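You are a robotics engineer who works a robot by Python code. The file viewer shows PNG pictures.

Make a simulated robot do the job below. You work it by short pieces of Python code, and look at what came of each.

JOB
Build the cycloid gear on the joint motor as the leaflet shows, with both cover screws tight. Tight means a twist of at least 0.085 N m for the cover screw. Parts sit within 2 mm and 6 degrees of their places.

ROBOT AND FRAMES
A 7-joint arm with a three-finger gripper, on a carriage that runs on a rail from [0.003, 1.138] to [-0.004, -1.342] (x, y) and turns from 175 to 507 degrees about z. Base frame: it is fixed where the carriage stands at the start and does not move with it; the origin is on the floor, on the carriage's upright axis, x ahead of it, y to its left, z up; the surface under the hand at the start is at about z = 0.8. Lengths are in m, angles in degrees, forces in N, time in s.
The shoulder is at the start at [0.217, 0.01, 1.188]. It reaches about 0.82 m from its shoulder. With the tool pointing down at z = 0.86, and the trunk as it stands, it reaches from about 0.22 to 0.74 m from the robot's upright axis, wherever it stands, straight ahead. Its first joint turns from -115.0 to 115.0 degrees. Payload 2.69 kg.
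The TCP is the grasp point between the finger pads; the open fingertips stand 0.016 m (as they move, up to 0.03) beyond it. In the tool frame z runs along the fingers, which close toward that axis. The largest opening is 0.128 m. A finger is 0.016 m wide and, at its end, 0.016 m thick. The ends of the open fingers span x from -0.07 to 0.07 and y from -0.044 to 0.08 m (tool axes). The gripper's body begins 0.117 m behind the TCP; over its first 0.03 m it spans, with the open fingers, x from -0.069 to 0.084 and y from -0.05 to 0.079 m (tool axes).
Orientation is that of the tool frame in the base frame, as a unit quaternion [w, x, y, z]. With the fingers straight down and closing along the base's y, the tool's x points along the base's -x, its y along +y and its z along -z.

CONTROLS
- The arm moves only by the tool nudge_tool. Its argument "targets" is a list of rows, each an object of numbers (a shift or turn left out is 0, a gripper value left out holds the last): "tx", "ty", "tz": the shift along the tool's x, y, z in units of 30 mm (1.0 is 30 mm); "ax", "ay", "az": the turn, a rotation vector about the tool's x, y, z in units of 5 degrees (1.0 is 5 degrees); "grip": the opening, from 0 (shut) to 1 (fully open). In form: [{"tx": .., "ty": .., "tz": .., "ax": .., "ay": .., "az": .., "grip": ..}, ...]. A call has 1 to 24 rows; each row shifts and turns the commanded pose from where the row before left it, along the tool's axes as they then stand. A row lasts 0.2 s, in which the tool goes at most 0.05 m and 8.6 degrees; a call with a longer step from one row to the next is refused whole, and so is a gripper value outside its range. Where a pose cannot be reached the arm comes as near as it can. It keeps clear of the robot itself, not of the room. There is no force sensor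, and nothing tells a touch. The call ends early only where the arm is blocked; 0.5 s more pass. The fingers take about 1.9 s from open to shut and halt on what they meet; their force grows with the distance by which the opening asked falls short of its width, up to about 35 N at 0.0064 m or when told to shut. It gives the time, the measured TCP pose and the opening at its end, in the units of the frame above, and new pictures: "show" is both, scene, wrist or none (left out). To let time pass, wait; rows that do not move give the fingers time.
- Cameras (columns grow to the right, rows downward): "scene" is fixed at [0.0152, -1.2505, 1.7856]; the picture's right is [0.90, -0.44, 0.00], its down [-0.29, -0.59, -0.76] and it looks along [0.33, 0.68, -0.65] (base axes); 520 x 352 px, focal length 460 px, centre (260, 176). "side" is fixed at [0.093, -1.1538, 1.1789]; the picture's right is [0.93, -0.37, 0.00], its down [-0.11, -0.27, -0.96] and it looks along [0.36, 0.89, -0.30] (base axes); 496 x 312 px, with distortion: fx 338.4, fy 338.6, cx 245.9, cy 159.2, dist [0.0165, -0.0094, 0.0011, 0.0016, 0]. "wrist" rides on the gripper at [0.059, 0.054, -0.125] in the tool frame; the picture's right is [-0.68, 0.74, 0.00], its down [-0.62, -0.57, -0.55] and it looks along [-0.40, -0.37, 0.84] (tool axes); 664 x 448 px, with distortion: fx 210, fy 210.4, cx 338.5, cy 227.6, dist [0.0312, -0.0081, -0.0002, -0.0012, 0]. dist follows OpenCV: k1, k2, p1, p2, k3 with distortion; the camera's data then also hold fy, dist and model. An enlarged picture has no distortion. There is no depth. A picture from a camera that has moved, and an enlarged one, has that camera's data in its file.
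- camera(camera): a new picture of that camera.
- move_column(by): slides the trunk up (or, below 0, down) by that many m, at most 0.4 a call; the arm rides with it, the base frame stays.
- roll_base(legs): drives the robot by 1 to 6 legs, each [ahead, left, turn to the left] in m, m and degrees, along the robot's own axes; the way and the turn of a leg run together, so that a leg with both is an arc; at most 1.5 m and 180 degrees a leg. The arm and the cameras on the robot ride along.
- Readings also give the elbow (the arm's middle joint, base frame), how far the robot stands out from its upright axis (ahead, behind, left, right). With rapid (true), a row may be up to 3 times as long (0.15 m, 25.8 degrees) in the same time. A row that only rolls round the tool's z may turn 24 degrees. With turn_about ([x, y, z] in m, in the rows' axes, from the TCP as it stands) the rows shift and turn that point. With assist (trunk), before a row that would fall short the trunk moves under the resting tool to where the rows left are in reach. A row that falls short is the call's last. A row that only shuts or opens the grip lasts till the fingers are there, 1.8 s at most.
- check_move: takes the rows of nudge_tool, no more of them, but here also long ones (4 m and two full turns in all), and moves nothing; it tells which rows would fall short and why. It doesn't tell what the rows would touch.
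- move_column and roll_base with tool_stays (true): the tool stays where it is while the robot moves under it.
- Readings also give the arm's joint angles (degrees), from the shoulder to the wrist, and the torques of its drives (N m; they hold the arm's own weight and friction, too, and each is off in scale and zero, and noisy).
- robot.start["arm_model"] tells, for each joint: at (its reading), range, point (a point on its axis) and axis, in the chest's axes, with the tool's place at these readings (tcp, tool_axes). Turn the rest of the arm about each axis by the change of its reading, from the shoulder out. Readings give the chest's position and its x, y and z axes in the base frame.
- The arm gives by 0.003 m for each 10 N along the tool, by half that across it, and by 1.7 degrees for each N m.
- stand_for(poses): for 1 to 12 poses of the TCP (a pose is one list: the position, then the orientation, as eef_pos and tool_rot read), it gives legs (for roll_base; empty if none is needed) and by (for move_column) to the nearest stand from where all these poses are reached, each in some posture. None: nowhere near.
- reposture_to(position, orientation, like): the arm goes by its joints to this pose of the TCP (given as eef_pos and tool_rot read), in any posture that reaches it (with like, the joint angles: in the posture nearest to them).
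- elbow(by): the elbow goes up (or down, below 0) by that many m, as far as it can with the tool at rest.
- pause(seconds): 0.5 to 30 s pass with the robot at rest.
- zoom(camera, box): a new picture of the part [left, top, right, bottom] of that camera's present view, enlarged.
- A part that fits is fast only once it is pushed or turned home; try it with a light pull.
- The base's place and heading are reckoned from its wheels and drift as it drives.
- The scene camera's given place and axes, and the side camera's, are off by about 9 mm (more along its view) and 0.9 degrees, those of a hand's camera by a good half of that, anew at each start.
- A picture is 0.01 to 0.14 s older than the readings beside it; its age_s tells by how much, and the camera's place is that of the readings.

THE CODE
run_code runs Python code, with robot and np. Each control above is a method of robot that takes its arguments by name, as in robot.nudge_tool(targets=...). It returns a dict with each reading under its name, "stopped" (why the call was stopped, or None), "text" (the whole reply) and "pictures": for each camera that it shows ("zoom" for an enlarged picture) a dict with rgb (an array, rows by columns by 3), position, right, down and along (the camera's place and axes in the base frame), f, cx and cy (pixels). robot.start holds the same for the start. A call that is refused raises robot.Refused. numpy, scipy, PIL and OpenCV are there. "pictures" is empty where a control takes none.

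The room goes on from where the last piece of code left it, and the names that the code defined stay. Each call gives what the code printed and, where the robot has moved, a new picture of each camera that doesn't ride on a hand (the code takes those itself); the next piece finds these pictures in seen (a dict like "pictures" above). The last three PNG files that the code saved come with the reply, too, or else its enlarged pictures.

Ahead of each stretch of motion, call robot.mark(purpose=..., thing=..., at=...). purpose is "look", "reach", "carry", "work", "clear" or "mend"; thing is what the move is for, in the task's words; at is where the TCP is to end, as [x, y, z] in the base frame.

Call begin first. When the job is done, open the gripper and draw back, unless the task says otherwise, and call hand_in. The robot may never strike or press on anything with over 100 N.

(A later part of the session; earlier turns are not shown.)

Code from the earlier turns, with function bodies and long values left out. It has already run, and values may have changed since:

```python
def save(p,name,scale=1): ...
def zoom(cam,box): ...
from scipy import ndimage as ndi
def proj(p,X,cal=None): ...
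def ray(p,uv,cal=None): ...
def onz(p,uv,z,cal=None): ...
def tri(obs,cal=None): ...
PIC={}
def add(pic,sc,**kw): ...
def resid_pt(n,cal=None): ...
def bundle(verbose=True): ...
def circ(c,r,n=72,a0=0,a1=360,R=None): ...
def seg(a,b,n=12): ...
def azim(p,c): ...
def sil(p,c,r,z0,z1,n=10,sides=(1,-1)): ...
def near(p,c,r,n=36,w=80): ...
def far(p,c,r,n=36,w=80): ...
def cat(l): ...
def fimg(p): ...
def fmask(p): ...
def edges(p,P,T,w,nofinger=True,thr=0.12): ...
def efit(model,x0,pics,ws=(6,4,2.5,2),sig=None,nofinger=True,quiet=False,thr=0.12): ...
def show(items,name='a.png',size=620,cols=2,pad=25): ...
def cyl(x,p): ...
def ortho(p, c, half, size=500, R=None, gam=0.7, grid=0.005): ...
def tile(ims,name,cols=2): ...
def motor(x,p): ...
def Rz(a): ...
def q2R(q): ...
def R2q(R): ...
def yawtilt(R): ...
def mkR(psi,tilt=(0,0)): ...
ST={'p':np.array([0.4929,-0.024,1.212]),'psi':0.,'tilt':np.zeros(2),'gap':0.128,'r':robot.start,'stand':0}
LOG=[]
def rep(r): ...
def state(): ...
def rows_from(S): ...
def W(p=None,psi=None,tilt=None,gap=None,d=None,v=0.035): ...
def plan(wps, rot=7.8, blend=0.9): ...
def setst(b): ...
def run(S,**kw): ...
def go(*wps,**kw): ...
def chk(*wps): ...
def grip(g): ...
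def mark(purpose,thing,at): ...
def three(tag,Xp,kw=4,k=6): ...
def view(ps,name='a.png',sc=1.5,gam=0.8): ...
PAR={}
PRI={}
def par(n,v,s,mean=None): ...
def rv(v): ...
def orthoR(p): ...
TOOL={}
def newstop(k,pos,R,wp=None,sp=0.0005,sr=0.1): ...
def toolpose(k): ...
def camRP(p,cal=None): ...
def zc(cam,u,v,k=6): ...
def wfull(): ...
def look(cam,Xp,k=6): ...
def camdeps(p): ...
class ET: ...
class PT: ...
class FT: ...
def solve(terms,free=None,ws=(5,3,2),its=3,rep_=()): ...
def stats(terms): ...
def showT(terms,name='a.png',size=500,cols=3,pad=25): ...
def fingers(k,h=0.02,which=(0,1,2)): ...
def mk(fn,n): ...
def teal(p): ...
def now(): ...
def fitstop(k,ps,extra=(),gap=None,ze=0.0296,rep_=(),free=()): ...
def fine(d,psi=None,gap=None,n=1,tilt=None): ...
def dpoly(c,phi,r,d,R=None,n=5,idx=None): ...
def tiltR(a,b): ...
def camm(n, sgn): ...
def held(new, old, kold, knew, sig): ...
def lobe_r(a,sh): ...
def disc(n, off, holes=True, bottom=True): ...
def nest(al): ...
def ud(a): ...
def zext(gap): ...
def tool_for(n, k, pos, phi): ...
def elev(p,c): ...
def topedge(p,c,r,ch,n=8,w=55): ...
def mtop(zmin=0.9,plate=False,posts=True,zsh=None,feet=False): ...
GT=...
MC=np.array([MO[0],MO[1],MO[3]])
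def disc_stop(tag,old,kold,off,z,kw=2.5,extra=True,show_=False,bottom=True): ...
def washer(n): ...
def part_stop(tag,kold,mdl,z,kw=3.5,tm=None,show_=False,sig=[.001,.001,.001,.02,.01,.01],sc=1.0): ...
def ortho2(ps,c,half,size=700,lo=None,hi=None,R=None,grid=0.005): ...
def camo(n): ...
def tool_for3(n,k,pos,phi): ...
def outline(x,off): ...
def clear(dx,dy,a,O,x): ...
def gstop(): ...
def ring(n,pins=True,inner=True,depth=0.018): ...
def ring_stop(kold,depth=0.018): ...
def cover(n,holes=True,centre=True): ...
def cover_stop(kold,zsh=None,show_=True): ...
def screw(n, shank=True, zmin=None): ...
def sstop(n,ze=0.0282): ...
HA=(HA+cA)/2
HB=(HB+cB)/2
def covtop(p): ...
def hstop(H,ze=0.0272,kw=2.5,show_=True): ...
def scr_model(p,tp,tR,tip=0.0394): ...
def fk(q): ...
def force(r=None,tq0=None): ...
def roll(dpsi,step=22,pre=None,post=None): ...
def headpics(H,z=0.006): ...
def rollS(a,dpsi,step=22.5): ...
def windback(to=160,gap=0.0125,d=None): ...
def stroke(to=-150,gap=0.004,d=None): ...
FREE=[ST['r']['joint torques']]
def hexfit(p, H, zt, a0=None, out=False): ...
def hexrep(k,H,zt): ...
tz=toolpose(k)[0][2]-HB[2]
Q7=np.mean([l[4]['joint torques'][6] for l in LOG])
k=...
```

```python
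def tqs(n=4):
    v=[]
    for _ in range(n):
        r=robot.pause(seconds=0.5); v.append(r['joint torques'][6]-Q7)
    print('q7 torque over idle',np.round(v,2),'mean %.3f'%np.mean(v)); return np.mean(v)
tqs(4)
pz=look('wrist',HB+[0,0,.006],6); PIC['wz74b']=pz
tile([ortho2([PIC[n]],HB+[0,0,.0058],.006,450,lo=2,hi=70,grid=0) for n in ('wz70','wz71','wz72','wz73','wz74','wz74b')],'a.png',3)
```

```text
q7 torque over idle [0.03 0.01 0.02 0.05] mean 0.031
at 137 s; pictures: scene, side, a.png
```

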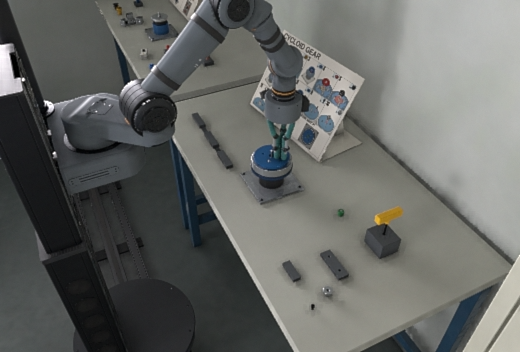

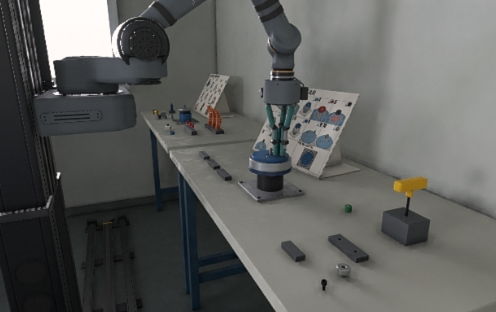

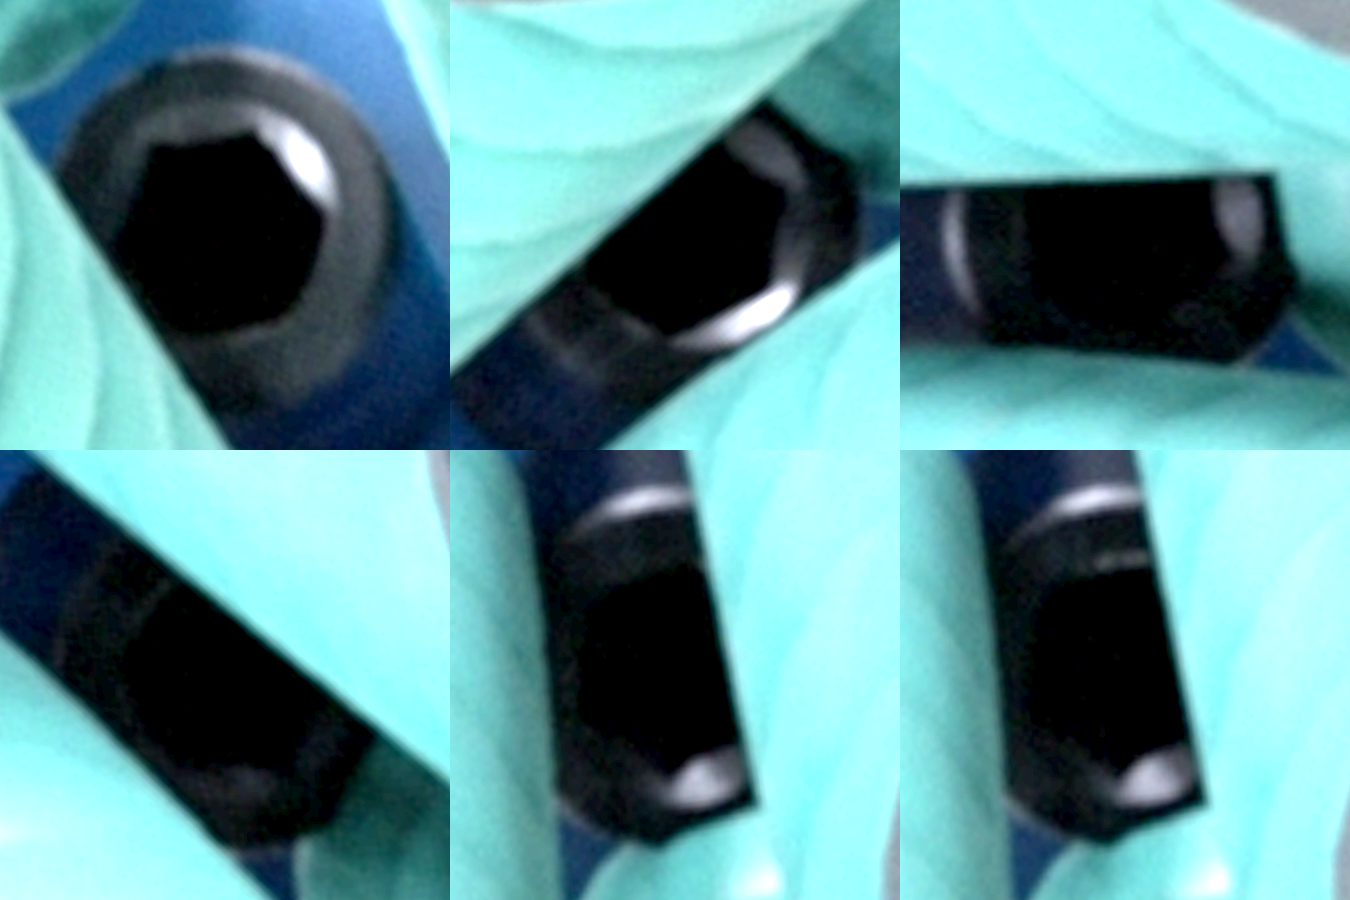

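```python
ks=[]
for i in range(3):
    run(rollS(state(),-25)); force(); k,ps=headpics(HB); hexrep(k,HB,0.006); ks.append(k)
    if ST['r']['joint torques'][6]-Q7>0.14: break
tqs(3)
tile([ortho2([PIC['wz%d'%n]],HB+[0,0,.0058],.006,450,lo=2,hi=70,grid=0) for n in ks],'a.png',3)
```

```text
t=137.5 pos [ 0.5385 -0.3218  0.9381] err mm [-1.7  0.  -2.4] yaw -64.58 (cmd -65.00) tilt [-0.11  0.47] gap 0.0091 stopped None
   q [40.5, -44.6, 40.1, 109.0, -9.4, 36.4, 59.7] tq [0.53, 0.33, -16.09, -5.5, 0.11, -0.07, -0.09]
force of hand on the part N [ 1.2 -0.1  4.9] twist about z -0.124 d7 0.127
T75 [ 1.03  0.46  0.26 -0.24  0.02  0.33] sd [1.5  1.4  1.48 0.08 0.09 0.14]
F75 [12.38 27.5 ] sd [0.09 0.19]
[(69, 0.61), (66, 0.48), (43, 0.56), (147, 0.35)]
tool [ 0.5382 -0.3227  0.938 ] yaw -64.58 [-0.0332  0.4983] tips z 0.9105 vs cmd mm [-2.   -0.84 -2.5 ]
tool rel hole [ 0.3131 -0.0385 29.8922]
stop 75 hex 12 rel hand 16.6 score 20.5 0.0028 [-1.5 -1.5]
q7 torque over idle [0.05 0.12 0.08] mean 0.087
at 139 s; pictures: scene, side, a.png
```

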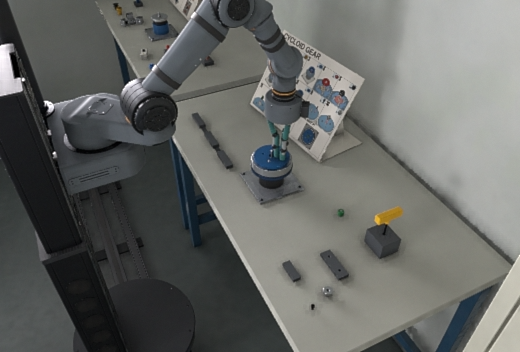

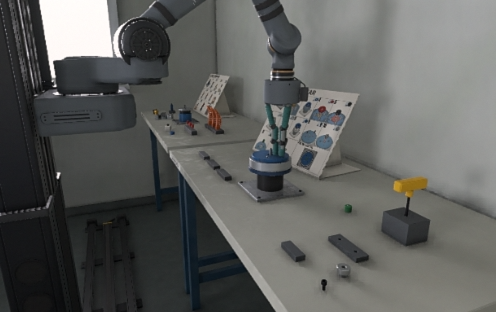

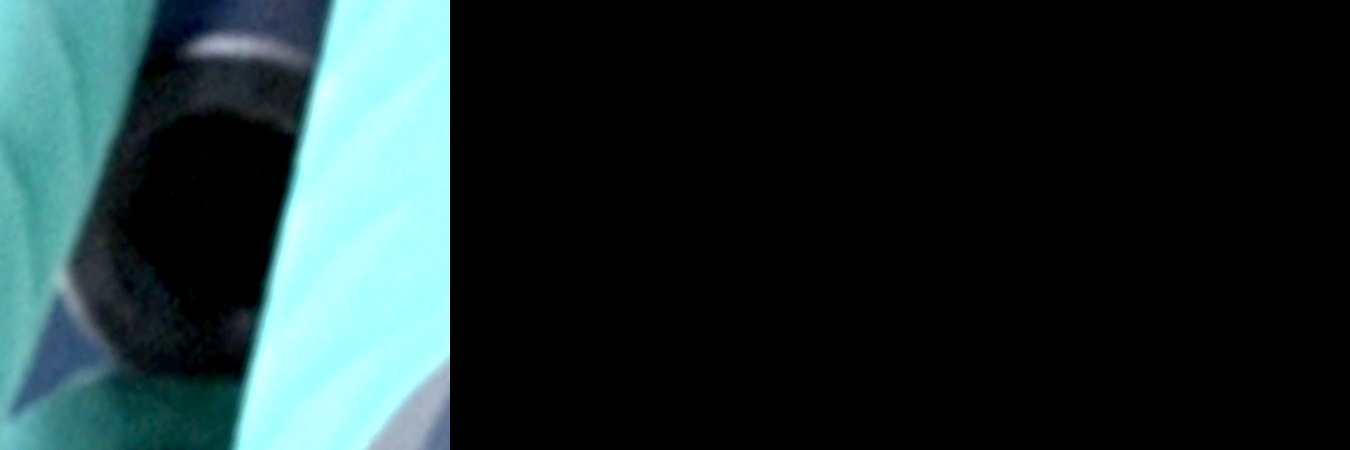

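```python
stroke(to=ST['psi']-25,gap=0.002); force(); k,ps=headpics(HB); hexrep(k,HB,0.006); ks.append(k)
tqs(3)
tile([ortho2([PIC['wz%d'%n]],HB+[0,0,.0058],.006,450,lo=2,hi=70,grid=0) for n in [74]+ks],'a.png',3)
```

```text
t=145.2 pos [ 0.5388 -0.3229  0.9378] err mm [-1.4 -1.1 -2.7] yaw -89.68 (cmd -90.00) tilt [ 0.08 -0.08] gap 0.0098 stopped None
   q [42.2, -46.8, 40.6, 108.6, -9.2, 35.8, 85.4] tq [0.68, -0.63, -14.11, -3.49, 0.44, 0.4, -0.18]
force of hand on the part N [-1.6  1.2  0.5] twist about z -0.049 d7 0.037
T76 [ 0.38  0.86 -0.79 -0.31 -0.33  0.4 ] sd [1.53 1.42 1.52 0.09 0.08 0.15]
F76 [12.6  27.35] sd [0.1  0.19]
[(64, 0.42), (68, 0.69), (45, 0.6), (127, 0.3)]
tool [ 0.5381 -0.3226  0.9384] yaw -89.66 [0.0796 0.0621] tips z 0.9110 vs cmd mm [-2.15 -0.76 -2.1 ]
tool rel hole [ 0.165   0.042  30.2896]
stop 76 hex 55 rel hand 24.7 score 20.0 0.0028 [-1.5 -3. ]
q7 torque over idle [0.13 0.08 0.08] mean 0.100
at 147 s; pictures: scene, side, a.png
```

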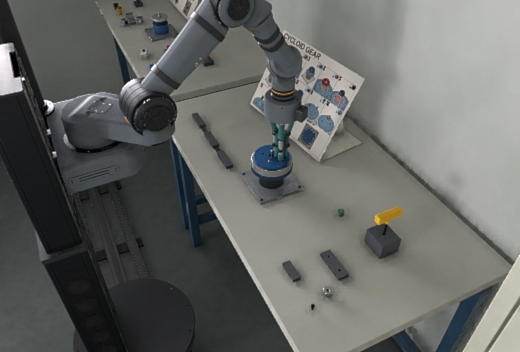

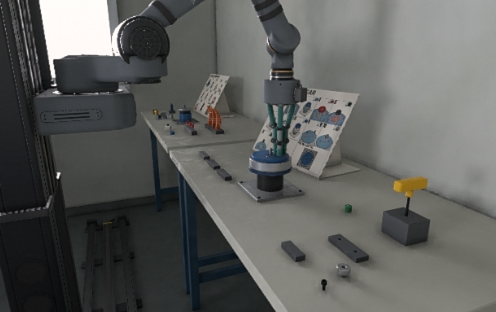

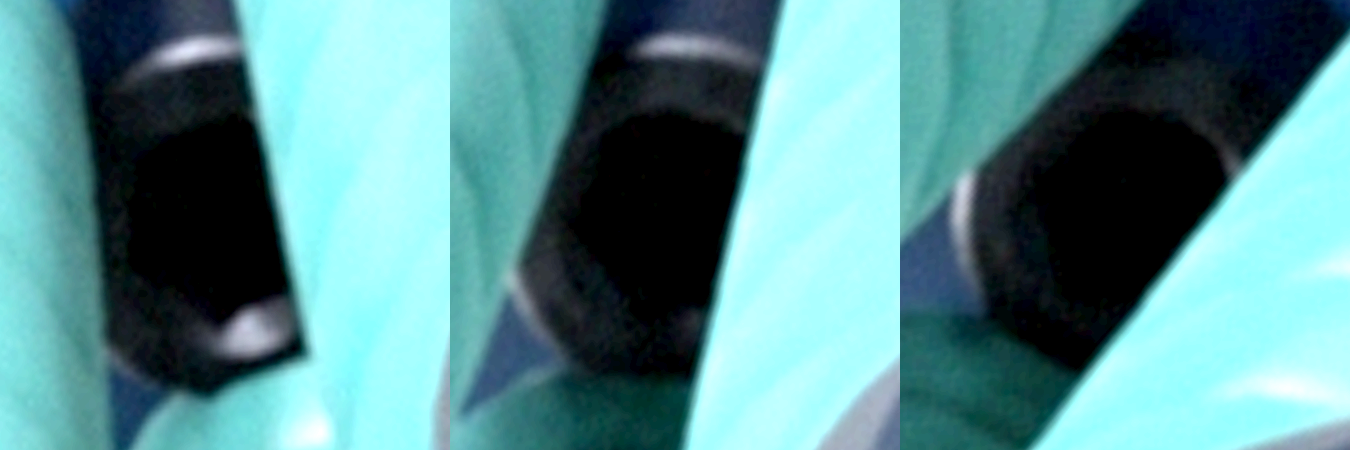

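```python
for i in range(2):
    run(rollS(state(),-30)); force(); k,ps=headpics(HB); hexrep(k,HB,0.006); ks.append(k); m=tqs(2)
    if m>0.17: break
tile([ortho2([PIC['wz%d'%n]],HB+[0,0,.0058],.006,450,lo=2,hi=50,grid=0) for n in ks[-3:]],'a.png',3)
```

```text
t=147.8 pos [ 0.5387 -0.3229  0.938 ] err mm [-1.5 -1.1 -2.5] yaw -119.84 (cmd -120.00) tilt [-0.1  -0.06] gap 0.01 stopped None
   q [39.9, -43.8, 39.9, 110.1, -8.9, 34.7, 115.2] tq [0.2, -0.51, -13.72, -3.3, 0.33, 0.84, -0.17]
force of hand on the part N [-2.6  1.4  1.2] twist about z -0.048 d7 0.047
T77 [ 0.5   0.05 -0.38  0.26 -0.4   0.06] sd [1.52 1.52 1.56 0.09 0.08 0.15]
F77 [12.65 27.65] sd [0.08 0.18]
[(74, 0.42), (75, 0.51), (49, 0.74), (107, 0.32)]
tool [ 0.5381 -0.3224  0.9386] yaw -119.88 [ 0.0096 -0.0139] tips z 0.9109 vs cmd mm [-2.05 -0.56 -1.92]
tool rel hole [ 0.2633  0.24   30.4718]
stop 77 hex 23 rel hand 22.9 score 20.2 0.003 [ 0.  -4.5]
q7 torque over idle [0.08 0.06] mean 0.073
t=149.6 pos [ 0.5389 -0.3228  0.9379] err mm [-1.3 -1.  -2.6] yaw -149.51 (cmd -150.00) tilt [0.08 0.14] gap 0.0097 stopped None
   q [37.1, -40.2, 39.4, 111.3, -8.6, 34.1, 143.9] tq [0.0, -0.39, -13.16, -2.77, 0.55, 0.75, -0.06]
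force of hand on the part N [-2.4  1.9 -1.3] twist about z -0.164 d7 0.157
T78 [ 0.6  -0.13 -0.12  0.08 -0.02  0.38] sd [1.55 1.61 1.65 0.09 0.1  0.14]
F78 [12.32 27.53] sd [0.09 0.18]
[(68, 0.78), (59, 0.35), (50, 0.83), (72, 0.34)]
tool [ 0.5383 -0.3225  0.9385] yaw -149.48 [0.0959 0.1458] tips z 0.9110 vs cmd mm [-1.91 -0.67 -1.98]
tool rel hole [ 0.4004  0.1363 30.4096]
stop 78 hex 7 rel hand 36.5 score 24.1 0.0028 [-1.5 -3. ]
q7 torque over idle [0.12 0.01] mean 0.068
at 151 s; pictures: scene, side, a.png
```

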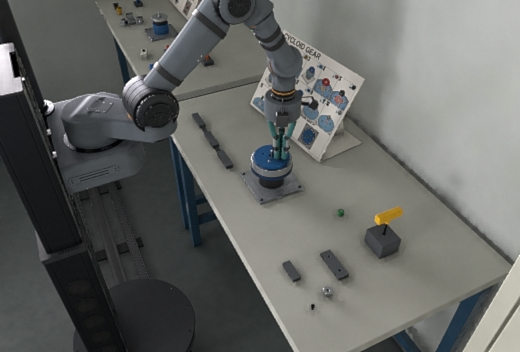

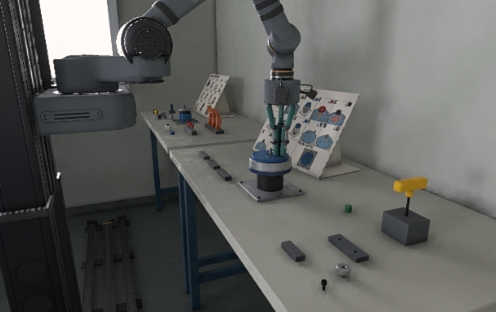

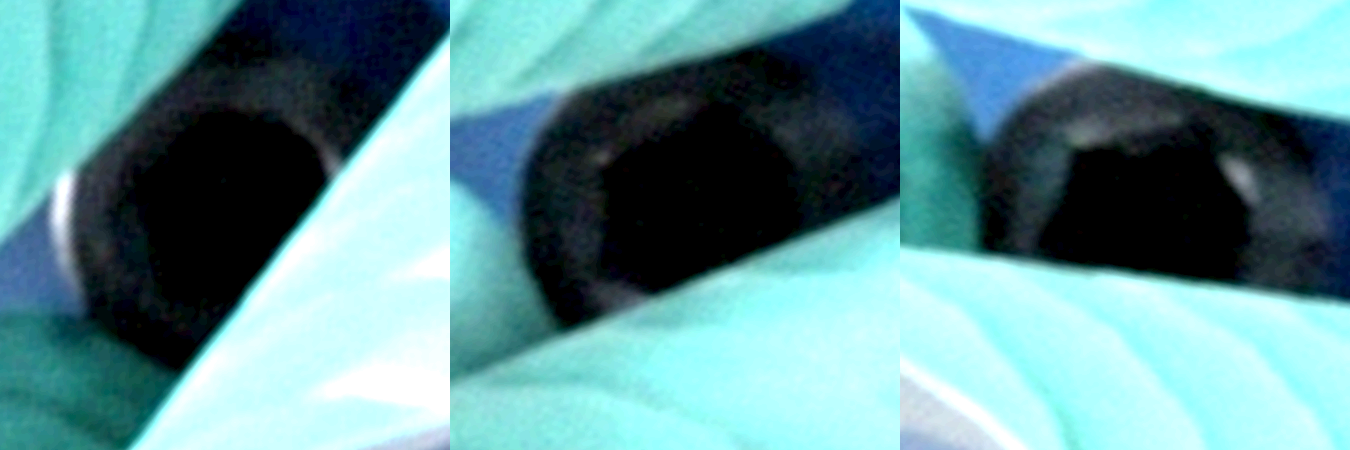

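```python
mark('clear','first cover screw',[HB[0],HB[1]-0.01,0.99])
a=state(); a[6]=0.0125; run([a])
go(W(d=[0,0,0.026],v=0.016),W(d=[-0.005,-0.012,0.026],psi=-125,gap=0.020,v=0.02))
k=len(LOG); ps=three(str(k),HB+[0,0,0.02],kw=2.5); ts=fitstop(k,ps,[ET(ps[2],covtop,['cS','motor'])],ze=0.0282); k_before=k
PIC['wzB']=look('wrist',HB+[0,0,.006],6); PIC['dzB']=look('side',HB,6); PIC['szB']=look('scene',HB,6)
S2=PAR['s2'].copy()
mark('reach','second cover screw',S2[:3]+[0,0,0.022])
r=robot.roll_base(legs=[[0,-0.23,0]]); ST['stand']=2; ST['p']=ST['p']+[0,-0.23,0]; rep(r); print(r['text'])
view([PIC['szB'],PIC['dzB'],PIC['wzB']],'a.png',1.3)
```

```text
t=152.0 pos [ 0.5388 -0.3226  0.9383] err mm [-1.4 -0.8 -2.2] yaw -149.73 (cmd -150.00) tilt [0.05 0.25] gap 0.0127 stopped None
   q [37.1, -40.0, 39.4, 111.2, -8.6, 34.3, 144.0] tq [0.29, 0.14, -13.07, -4.05, 0.05, 0.19, -0.26]
t=153.5 pos [ 0.5339 -0.335   0.9911] err mm [-1.3 -1.2 -1.4] yaw -124.56 (cmd -125.00) tilt [ 0.11 -0.2 ] gap 0.0204 stopped None
   q [38.9, -40.7, 31.4, 110.3, -11.3, 44.3, 114.8] tq [0.54, -0.25, -12.35, -4.7, 0.11, 0.18, -0.25]
T80 [ 1.04 -1.21 -1.12  0.24  0.83 -0.33] sd [1.36 1.38 1.54 0.1  0.13 0.19]
F80 [18.38 27.96] sd [0.07 0.2 ]
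[(75, 0.3), (67, 0.23), (72, 0.43), (134, 0.46)]
tool [ 0.5336 -0.3338  0.991 ] yaw -124.58 [ 0.2065 -0.2443] tips z 0.9631 vs cmd mm [-1.55  0.02 -1.45]
t=155.6 pos [ 0.532  -0.5669  0.9911] err mm [-3.2 -3.1 -1.4] yaw -124.97 (cmd -125.00) tilt [ 0.11 -0.2 ] gap 0.0204 stopped None
   q [38.9, -40.6, 31.5, 110.3, -11.3, 44.3, 114.9] tq [0.87, -0.21, -12.58, -4.43, 0.19, 0.09, -0.27]
time_s: 155.6
eef_pos: [0.532, -0.5669, 0.9911]
tool_rot: [0.0, 0.887, 0.462, 0.002]
finger_gap: 0.0204
joint angles: [38.9, -40.6, 31.5, 110.3, -11.3, 44.3, 114.9]
joint torques: [0.87, -0.21, -12.58, -4.43, 0.19, 0.09, -0.27]
elbow: [0.3593, -0.5705, 1.4315]
trunk travel left (down, up): [-0.823, 0.167]
robot x, y, heading: [-0.002, -0.4804, 0.1]
stands out: [0.635, 0.218, 1.828, 1.073]
chest position: [-0.0019, -0.4799, 1.2054]
chest axes: [[1.0, 0.0021, 0.0001], [-0.0021, 1.0, 0.0006], [-0.0001, -0.0006, 1.0]]
at 156 s; pictures: scene, side, a.png
```

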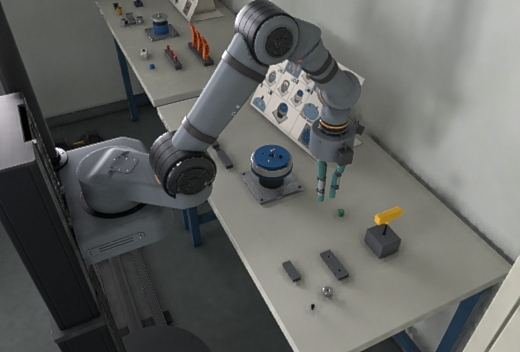

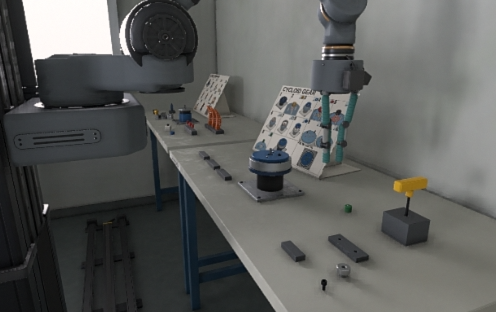

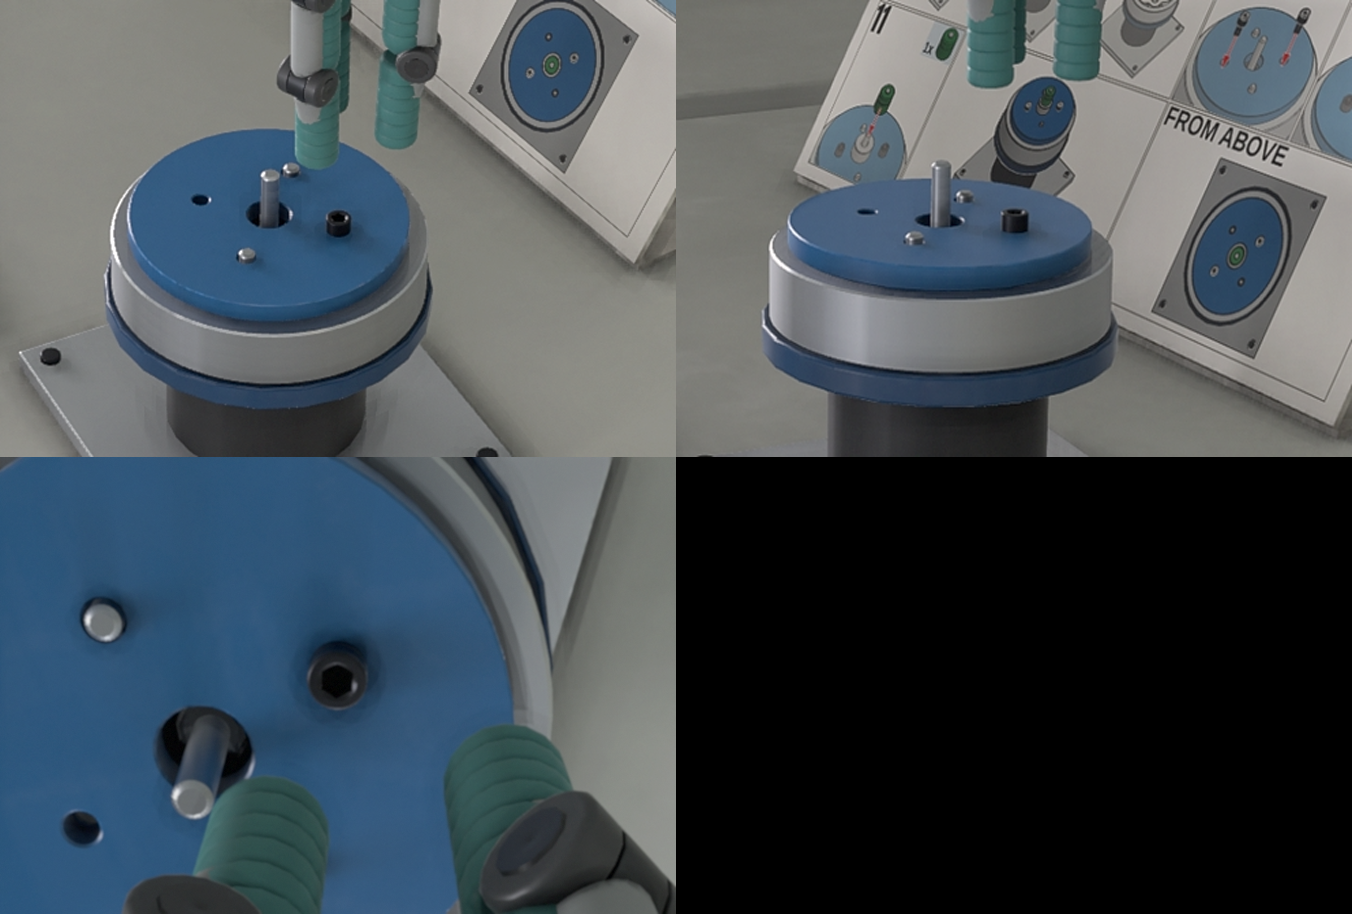

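```python
k=len(LOG); wb=wfull(); save(wb,'a.png',1.5)
tp,_=toolpose(k); ps=[look('scene',tp-[0,0,.015]),look('side',tp-[0,0,.015]),look('wrist',tp-[0,0,.03],3)]
PRI['T%d'%k]=(np.zeros(6),np.array([.002,.002,.006,.004,.004,.001]))
PIC['w81M']=look('wrist',MC,2.5); PIC['w81K']=look('wrist',[0.668,-0.664,0.89],2.5); PIC['w81U']=look('wrist',[0.44,-0.72,0.81],3); PIC['w81C']=look('wrist',PAR['p_cap'],4); PIC['w81H']=look('wrist',[0.517,-0.664,0.812],4)
view([PIC['w81M'],PIC['w81K'],PIC['w81U'],PIC['w81C']],'b.png',1.4)
ts=fitstop(k,ps,[],ze=0.0282)
```

```text
T81 [ 0.14  0.07 -3.77  1.63  1.12 -0.96] sd [1.99 1.92 4.03 0.23 0.3  0.28]
F81 [18.33 27.5 ] sd [0.06 0.2 ]
[(70, 0.23), (75, 0.28), (72, 0.41)]
tool [ 0.5329 -0.5655  0.9901] yaw -125.11 [ 0.1576 -0.1385] tips z 0.9626 vs cmd mm [-2.29 -1.64 -2.43]
at 156 s; pictures: a.png, b.png
```

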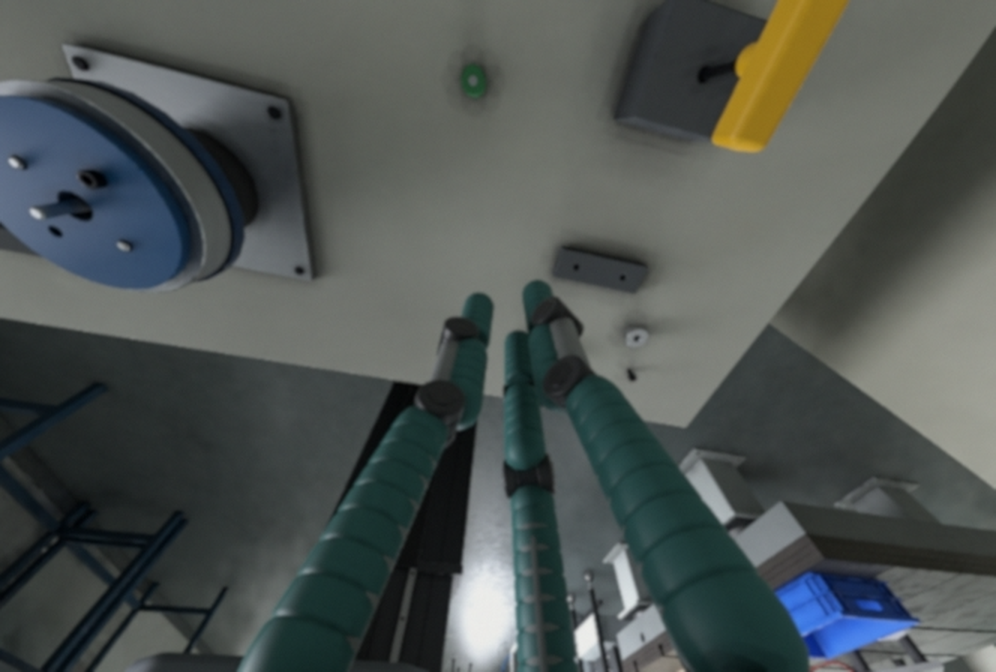

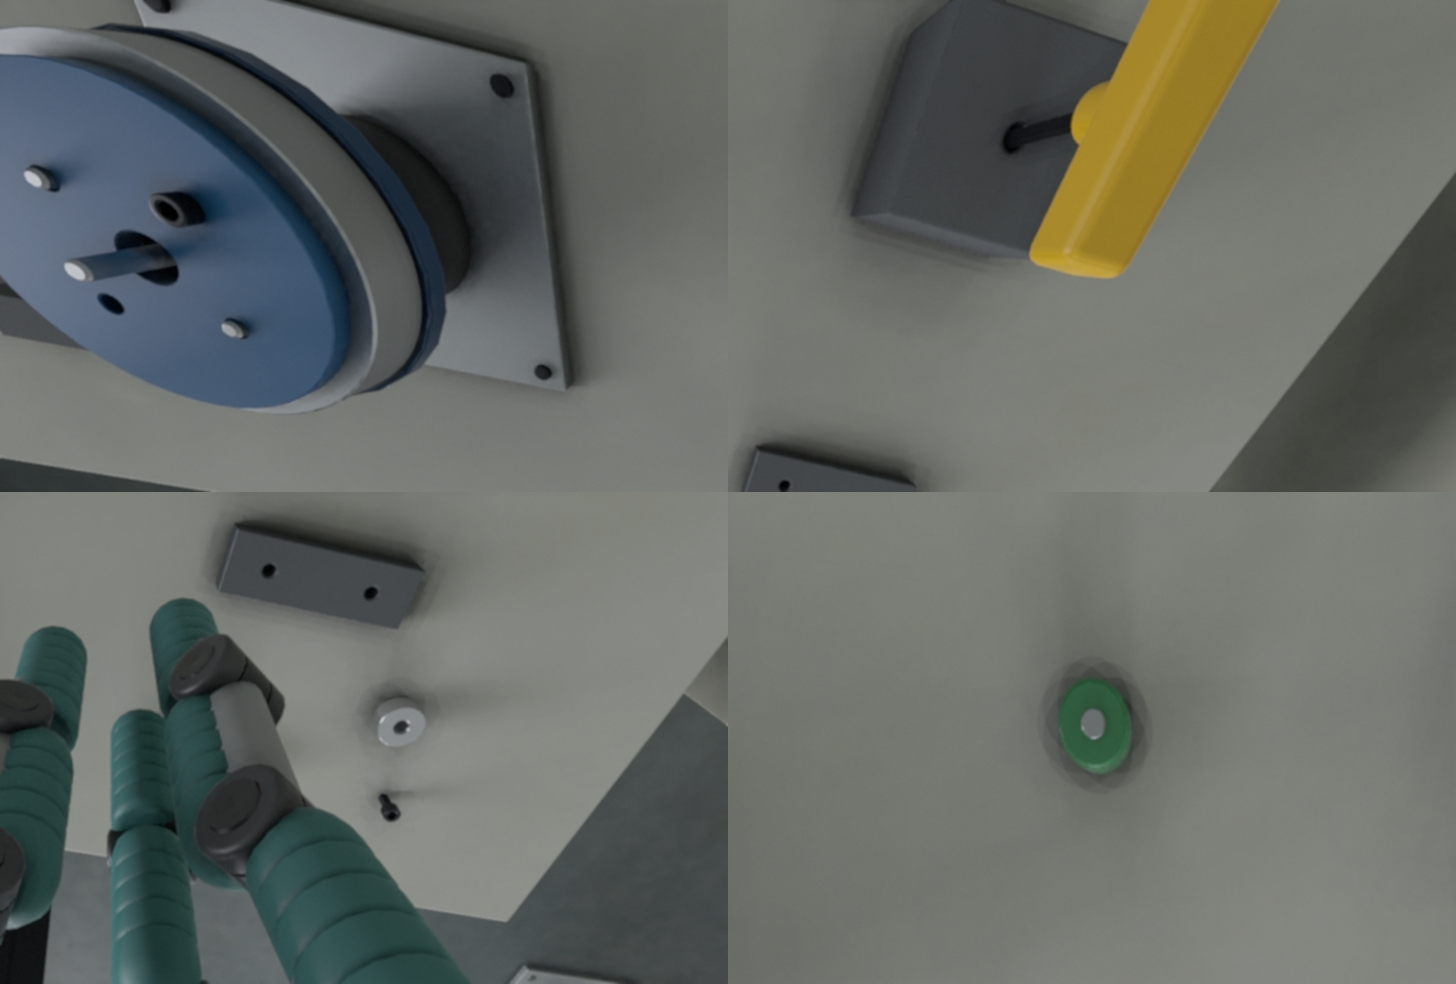

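```python
scl=np.array([728/664,492/448]); NT=[]
for pic,o,dct in (('w81M',(0,0),dict(b3=(502,86),b2=(543,372),sh=(75,270),dN=(232,328),dF=(33,178))),('w81U',(0,492),dict(h1=(268,570),h2=(371,593),bush=(401,726),sc2=(391,814))),('w81C',(728,492),dict(cap=(1093,724)))):
    for n,uv in dct.items(): NT.append(PT(PIC[pic],'p_'+n,(np.array(uv)-o)/scl,1.0))
NT+=[ET(PIC['w81M'],covtop,['cS','motor'],1.5)]+ts
old=[t for t in GT if isinstance(t,(PT,FT))]
solve(NT+old,free=['T81','F81']+['p_'+n for n in ('h1','h2','bush','sc2','cap','b2','b3')],ws=(6,3,2),rep_=['T81','p_h1','p_h2','p_bush','p_sc2','p_cap']); stats(NT)
print([np.round(t.res(),1) for t in NT if isinstance(t,PT)])
t80,R80=toolpose(k_before); t81,R81=toolpose(81); print(t81-t80,yawtilt(R81)[0]-yawtilt(R80)[0],t81-np.array(ST['r']['eef_pos']))
```

```text
T81 [-2.41 -0.59  1.38  1.26  0.73 -0.09] sd [0.7  1.14 0.65 0.15 0.19 0.19]
p_h1 [ 517.73 -638.37  811.16] sd [0.17 0.19 0.19]
p_h2 [ 517.59 -688.46  811.24] sd [0.17 0.18 0.19]
p_bush [ 455.95 -729.73  817.92] sd [0.25 0.29 0.33]
p_sc2 [ 400.37 -749.93  817.94] sd [0.19 0.23 0.22]
p_cap [ 636.17 -515.75  816.58] sd [0.18 0.19 0.26]
[(148, 0.4), (72, 0.39), (70, 0.51), (72, 0.6)]
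[array([-1., -0.]), array([-0.9,  0.1]), array([3.4, 0.9]), array([-0.6,  0.9]), array([2.6, 0.1]), array([1.7, 0.7]), array([1.3, 0.3]), array([1. , 0.2]), array([1.3, 0.6]), array([-0.1, -0.6])]
[-0.0011 -0.2321 -0.0001] -0.23498702997402177 [ 0.0005  0.001  -0.0002]
at 156 s; pictures: none, as the robot has not moved
```

```python
ST['p']=ST['p']+[-0.0011,-0.0021,0]; ST['psi']-=0.2
_ns=newstop
def newstop(k,pos,R,wp=None,sp=0.0008,sr=0.1):
    _ns(k,pos,R,wp,sp,sr); TOOL[k]=(TOOL[k][0]+[0.0008,0.0006,0],TOOL[k][1])
par('s2',[0.4004,-0.7499,0.8178,0,0,0],[.001,.001,.0003,1e-5,1e-5,1e-5]); S2=PAR['s2'].copy()
ZG=0.0215; tgt=np.array([S2[0],S2[1],S2[2]+ZG]); OFF=np.array([-0.0012,-0.0005,-0.0012])
wps=[W(tgt-OFF+[0.02,0.028,0.09],psi=-65),W(tgt-OFF+[0,0,0.042],psi=-44),W(tgt-OFF+[0,0,0.014],psi=-37,v=0.016)]
chk(*wps); go(*wps)
k=len(LOG); ps=three(str(k),S2[:3]+[0,0,0.005],kw=5)
te=[ET(p,screw('s2'),['s2']) for p in ps]
ts=fitstop(k,ps,te,ze=0.0282,free=['s2'],rep_=['s2']); S2=PAR['s2'].copy(); tgt=np.array([S2[0],S2[1],S2[2]+ZG]); print('to go',(tgt-toolpose(k)[0])*1000); showT(ts,cols=3,size=420)
```

```text
14 rows; every row is in reach
t=158.8 pos [ 0.4012 -0.7497  0.852 ] err mm [-0.4 -0.3 -2.5] yaw -36.62 (cmd -37.00) tilt [-0.07 -0.22] gap 0.0204 stopped None
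   q [69.6, -46.2, 51.2, 121.0, -0.8, 8.7, 9.8] tq [1.13, -0.52, -13.27, -1.61, 0.18, 0.01, -0.24]
T82 [ 0.   -0.43 -0.05 -0.36 -0.12  0.13] sd [1.67 1.61 1.56 0.11 0.14 0.18]
F82 [18.28 28.13] sd [0.04 0.12]
s2 [ 400.32 -750.43  818.31    0.     -0.     -0.  ] sd [0.1  0.13 0.15 0.01 0.01 0.01]
[(85, 0.24), (85, 0.28), (72, 0.54), (58, 0.23), (58, 0.5), (38, 0.25)]
tool [ 0.4016 -0.7496  0.852 ] yaw -36.63 [-0.0266 -0.2392] tips z 0.8238 vs cmd mm [ 0.04 -0.22 -2.55]
to go [ -1.3124  -0.8117 -12.1373]
at 159 s; pictures: scene, side, a.png
```

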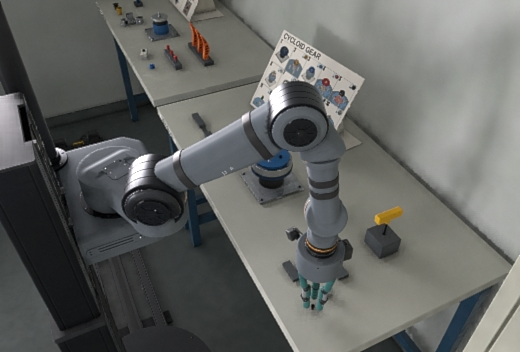

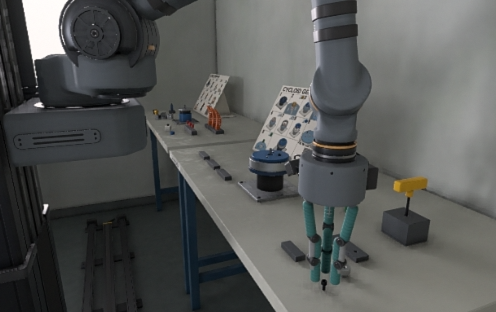

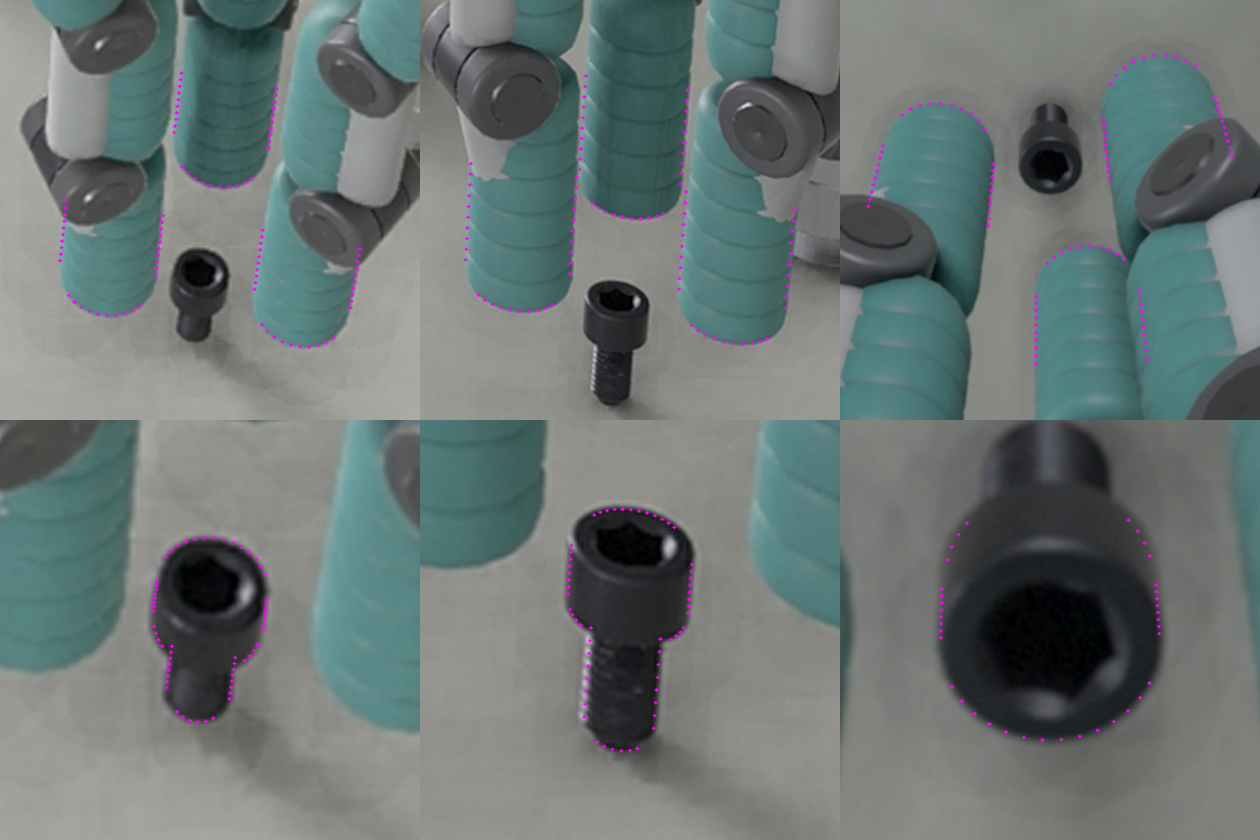

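```python
go(W(d=[-0.0012,-0.0008,-0.005],v=0.005),W(d=[0,0,-0.0072],v=0.005))
k,ps,e=sstop('s2'); dz=S2[2]+ZG-toolpose(k)[0][2]
if np.hypot(*e)>0.0007 or abs(dz)>0.001:
    fine([e[0],e[1],dz]); k,ps,e=sstop('s2')
if np.hypot(*e)<0.0008:
    grip(0.004)
    k=len(LOG); ps=three(str(k),S2[:3],kw=6); kb=k
    ts=fitstop(k,ps,[],ze=0.0274); TIP=toolpose(k)[0][2]-0.8001; print('TIP',TIP); showT(ts,size=450,pad=30)
else: view(ps,'a.png',1.2)
```

```text
t=160.1 pos [ 0.3999 -0.7503  0.84  ] err mm [-0.5 -0.1 -2.3] yaw -36.72 (cmd -37.00) tilt [ 0.   -0.36] gap 0.0204 stopped None
   q [69.8, -46.1, 53.7, 120.2, 0.1, 6.8, 9.7] tq [0.69, 0.05, -13.49, -1.51, 0.01, 0.18, -0.25]
T83 [-0.25 -0.48 -0.17 -0.46 -1.16  0.2 ] sd [1.69 1.67 1.56 0.05 0.06 0.1 ]
F83 [18.29 28.33] sd [0.04 0.11]
[(85, 0.38), (84, 0.27), (71, 0.56), (38, 0.4)]
tool [ 0.4004 -0.7507  0.8397] yaw -36.76 [ 0.0144 -0.3043] tips z 0.8114 vs cmd mm [ 0.02 -0.48 -2.61]
screw rel tool [-0.0936  0.2514]
t=161.2 pos [ 0.3999 -0.7504  0.8402] err mm [-0.5 -0.2 -2.1] yaw -36.72 (cmd -37.00) tilt [ 0.   -0.36] gap 0.0092 stopped None
   q [69.7, -46.1, 53.6, 120.2, 0.0, 6.9, 9.7] tq [0.86, -0.12, -13.19, -1.73, 0.13, 0.1, -0.26]
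T84 [-0.01  0.2   0.06 -0.48 -1.23  0.08] sd [1.73 1.72 1.72 0.21 0.26 0.31]
F84 [12.33 27.  ] sd [0.05 0.12]
[(61, 0.9), (61, 0.47), (53, 0.61)]
tool [ 0.4004 -0.7508  0.8398] yaw -36.73 [ 0.0277 -0.2691] tips z 0.8128 vs cmd mm [ 0.02 -0.65 -2.54]
TIP 0.039663615287347076
at 161 s; pictures: scene, side, a.png
```

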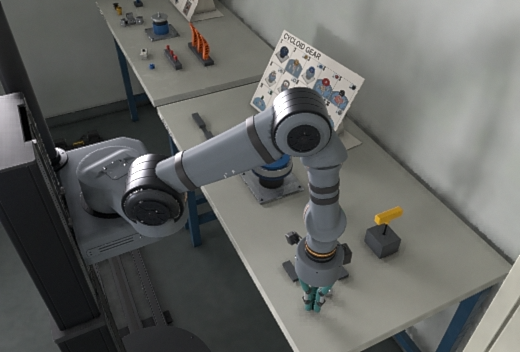

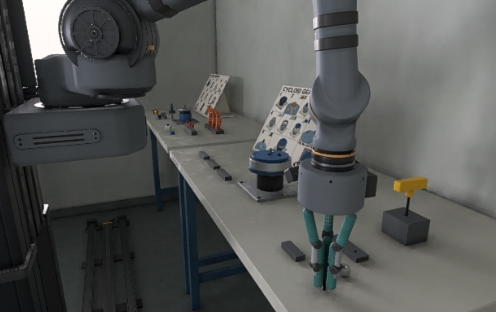

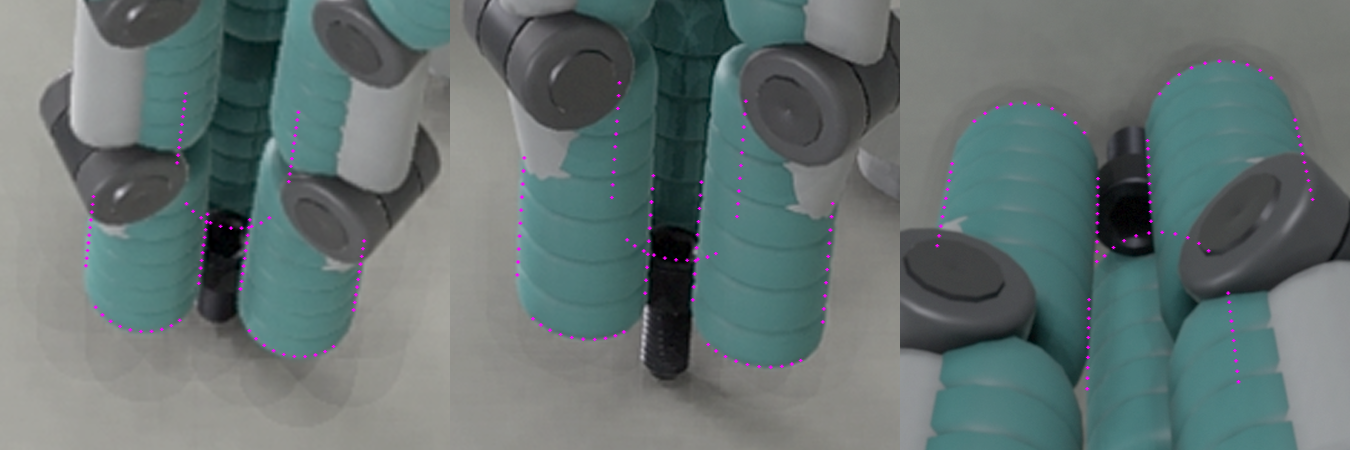

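```python
OFF=np.array([-0.0012,-0.0005,-0.0015]); t1=HA+[0,0,TIP+0.005]
wps=[W(d=[0.002,0.012,0.06],psi=-15),W([0.44,-0.55,0.975],psi=55),W(t1-OFF+[-0.008,-0.03,0.036],psi=138),W(t1-OFF+[0,0,0.022],psi=150,v=0.022),W(t1-OFF,v=0.011)]
S=plan(wps,rot=8.4); print(len(S)); print(robot.check_move(targets=rows_from(S[1::2]))['text'])
mark('carry','second cover screw',HA+[0,0,TIP-0.008])
if len(S)>24: run(S[:len(S)-4] if len(S)-4<=24 else S[:24]); S=S[min(24,len(S)-4):]
run(S)
k,ps,e=hstop(HA)
```

```text
26
every row is in reach
t=166.1 pos [ 0.489  -0.3129  0.9862] err mm [-3.9 -1.5 -2.4] yaw 138.93 (cmd 138.73) tilt [ 0.32 -0.12] gap 0.0092 stopped None
   q [25.8, -64.6, 34.2, 104.8, -11.9, 47.4, -112.9] tq [0.98, -0.53, -13.41, -4.4, 0.16, 0.05, -0.28]
t=167.2 pos [ 0.497  -0.2819  0.9538] err mm [-3.4  1.1 -0.5] yaw 150.34 (cmd 150.00) tilt [ 0.41 -0.23] gap 0.0092 stopped None
   q [21.3, -62.0, 41.3, 101.6, -10.8, 42.7, -120.8] tq [1.26, -0.51, -14.37, -4.03, 0.15, 0.07, -0.19]
T86 [-0.33  1.91 -1.02 -0.25 -1.25 -0.2 ] sd [1.51 1.32 1.5  0.07 0.1  0.13]
F86 [12.37 26.7 ] sd [0.09 0.17]
[(64, 0.87), (69, 0.46), (54, 0.7), (164, 0.26)]
tool [ 0.4967 -0.2829  0.9531] yaw 150.27 [ 0.4008 -0.1167] tips z 0.9264 vs cmd mm [-3.63  0.09 -1.16]
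tip rel hole [-2.3531  0.8667  5.3361]
at 167 s; pictures: scene, side, a.png
```

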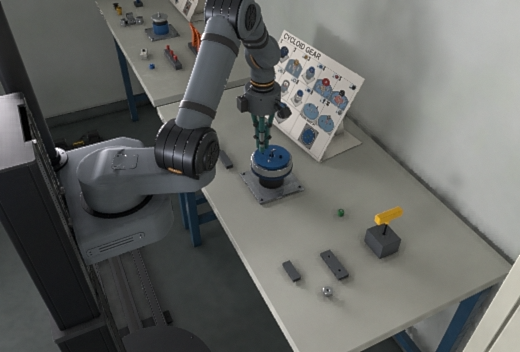

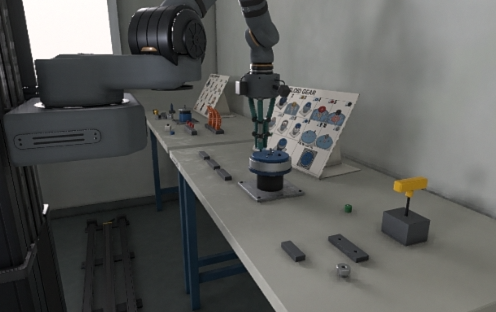

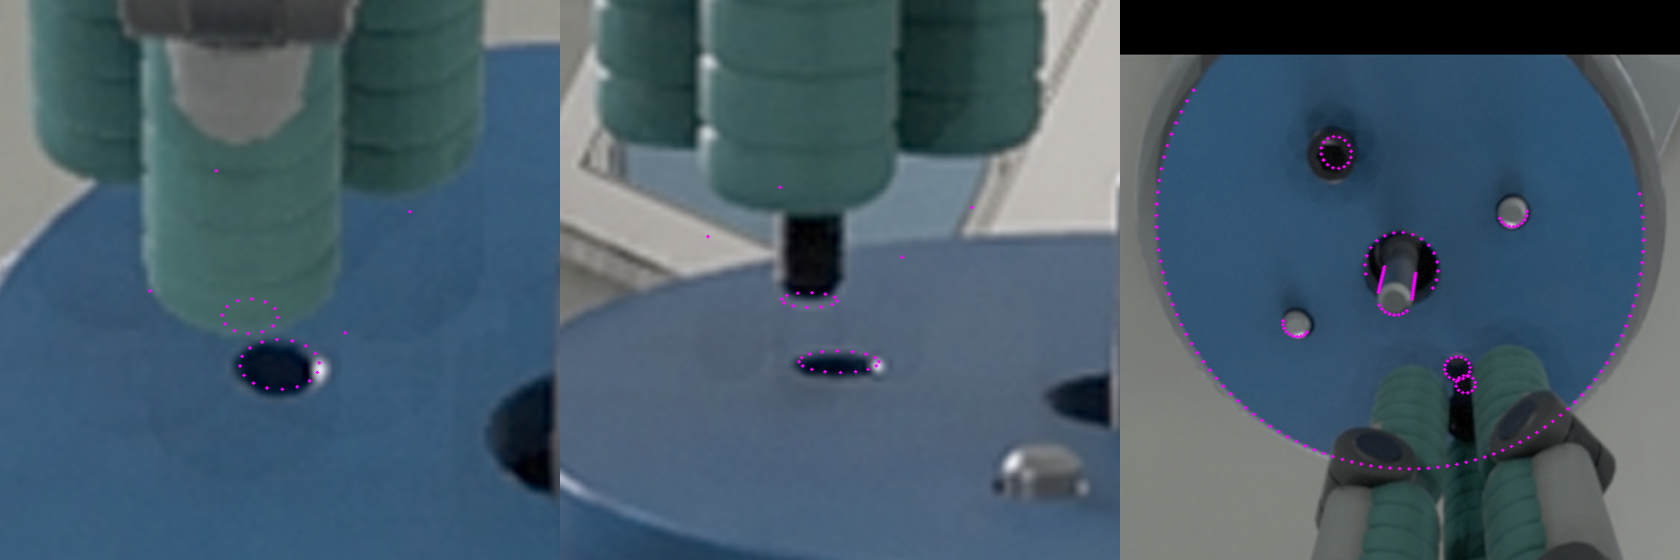

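```python
TIP=0.0391
go(W(d=[0.0021,-0.0007,-0.0035],v=0.003))
k,ps,e=hstop(HA)
if np.hypot(*e[:2])>0.0008:
    fine([-e[0],-e[1],-0.0005]); k,ps,e=hstop(HA)
if np.hypot(*e[:2])<=0.0008:
    go(W(d=[-e[0]*.6,-e[1]*.6,-0.001],v=0.002),W(d=[0,0,-0.003-e[2]+0.001],v=0.003))
    TQ0=np.mean([l[4]['joint torques'] for l in LOG[-4:-1]],0); force()
    k,ps,e=hstop(HA)
```

```text
t=168.1 pos [ 0.4985 -0.2848  0.95  ] err mm [-4.  -1.1 -0.8] yaw 150.20 (cmd 150.00) tilt [ 0.41 -0.23] gap 0.0092 stopped None
   q [21.4, -61.8, 42.1, 101.3, -10.6, 42.1, -120.9] tq [1.0, -0.02, -14.26, -4.3, 0.14, 0.04, -0.24]
T87 [ 0.01  1.52 -0.32 -0.87 -0.79 -0.87] sd [1.53 1.35 1.53 0.07 0.1  0.13]
F87 [12.43 26.78] sd [0.09 0.15]
[(66, 0.32), (69, 0.48), (49, 0.43), (157, 0.39)]
tool [ 0.4987 -0.2842  0.9488] yaw 150.16 [ 0.4061 -0.1754] tips z 0.9220 vs cmd mm [-3.82 -0.55 -1.97]
tip rel hole [-0.3956 -0.4695  1.5972]
t=169.1 pos [ 0.4991 -0.2834  0.9452] err mm [-3.6 -0.  -1. ] yaw 150.20 (cmd 150.00) tilt [ 0.41 -0.23] gap 0.0092 stopped None
   q [21.4, -61.8, 42.7, 101.3, -10.4, 41.3, -120.7] tq [1.16, -0.54, -14.37, -3.98, 0.17, 0.03, -0.21]
force of hand on the part N [-0.4 -0.1  0.5] twist about z -0.021 d7 0.027
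T88 [ 0.37  1.41 -0.79  0.15 -1.24 -0.72] sd [1.53 1.35 1.53 0.07 0.1  0.12]
F88 [12.52 26.83] sd [0.09 0.15]
[(66, 0.4), (67, 0.58), (45, 0.31), (150, 0.28)]
tool [ 0.499  -0.2838  0.9447] yaw 150.23 [ 0.4488 -0.1111] tips z 0.9179 vs cmd mm [-3.71 -0.42 -1.41]
tip rel hole [-0.1017 -0.033  -2.4442]
at 169 s; pictures: scene, side, a.png
```

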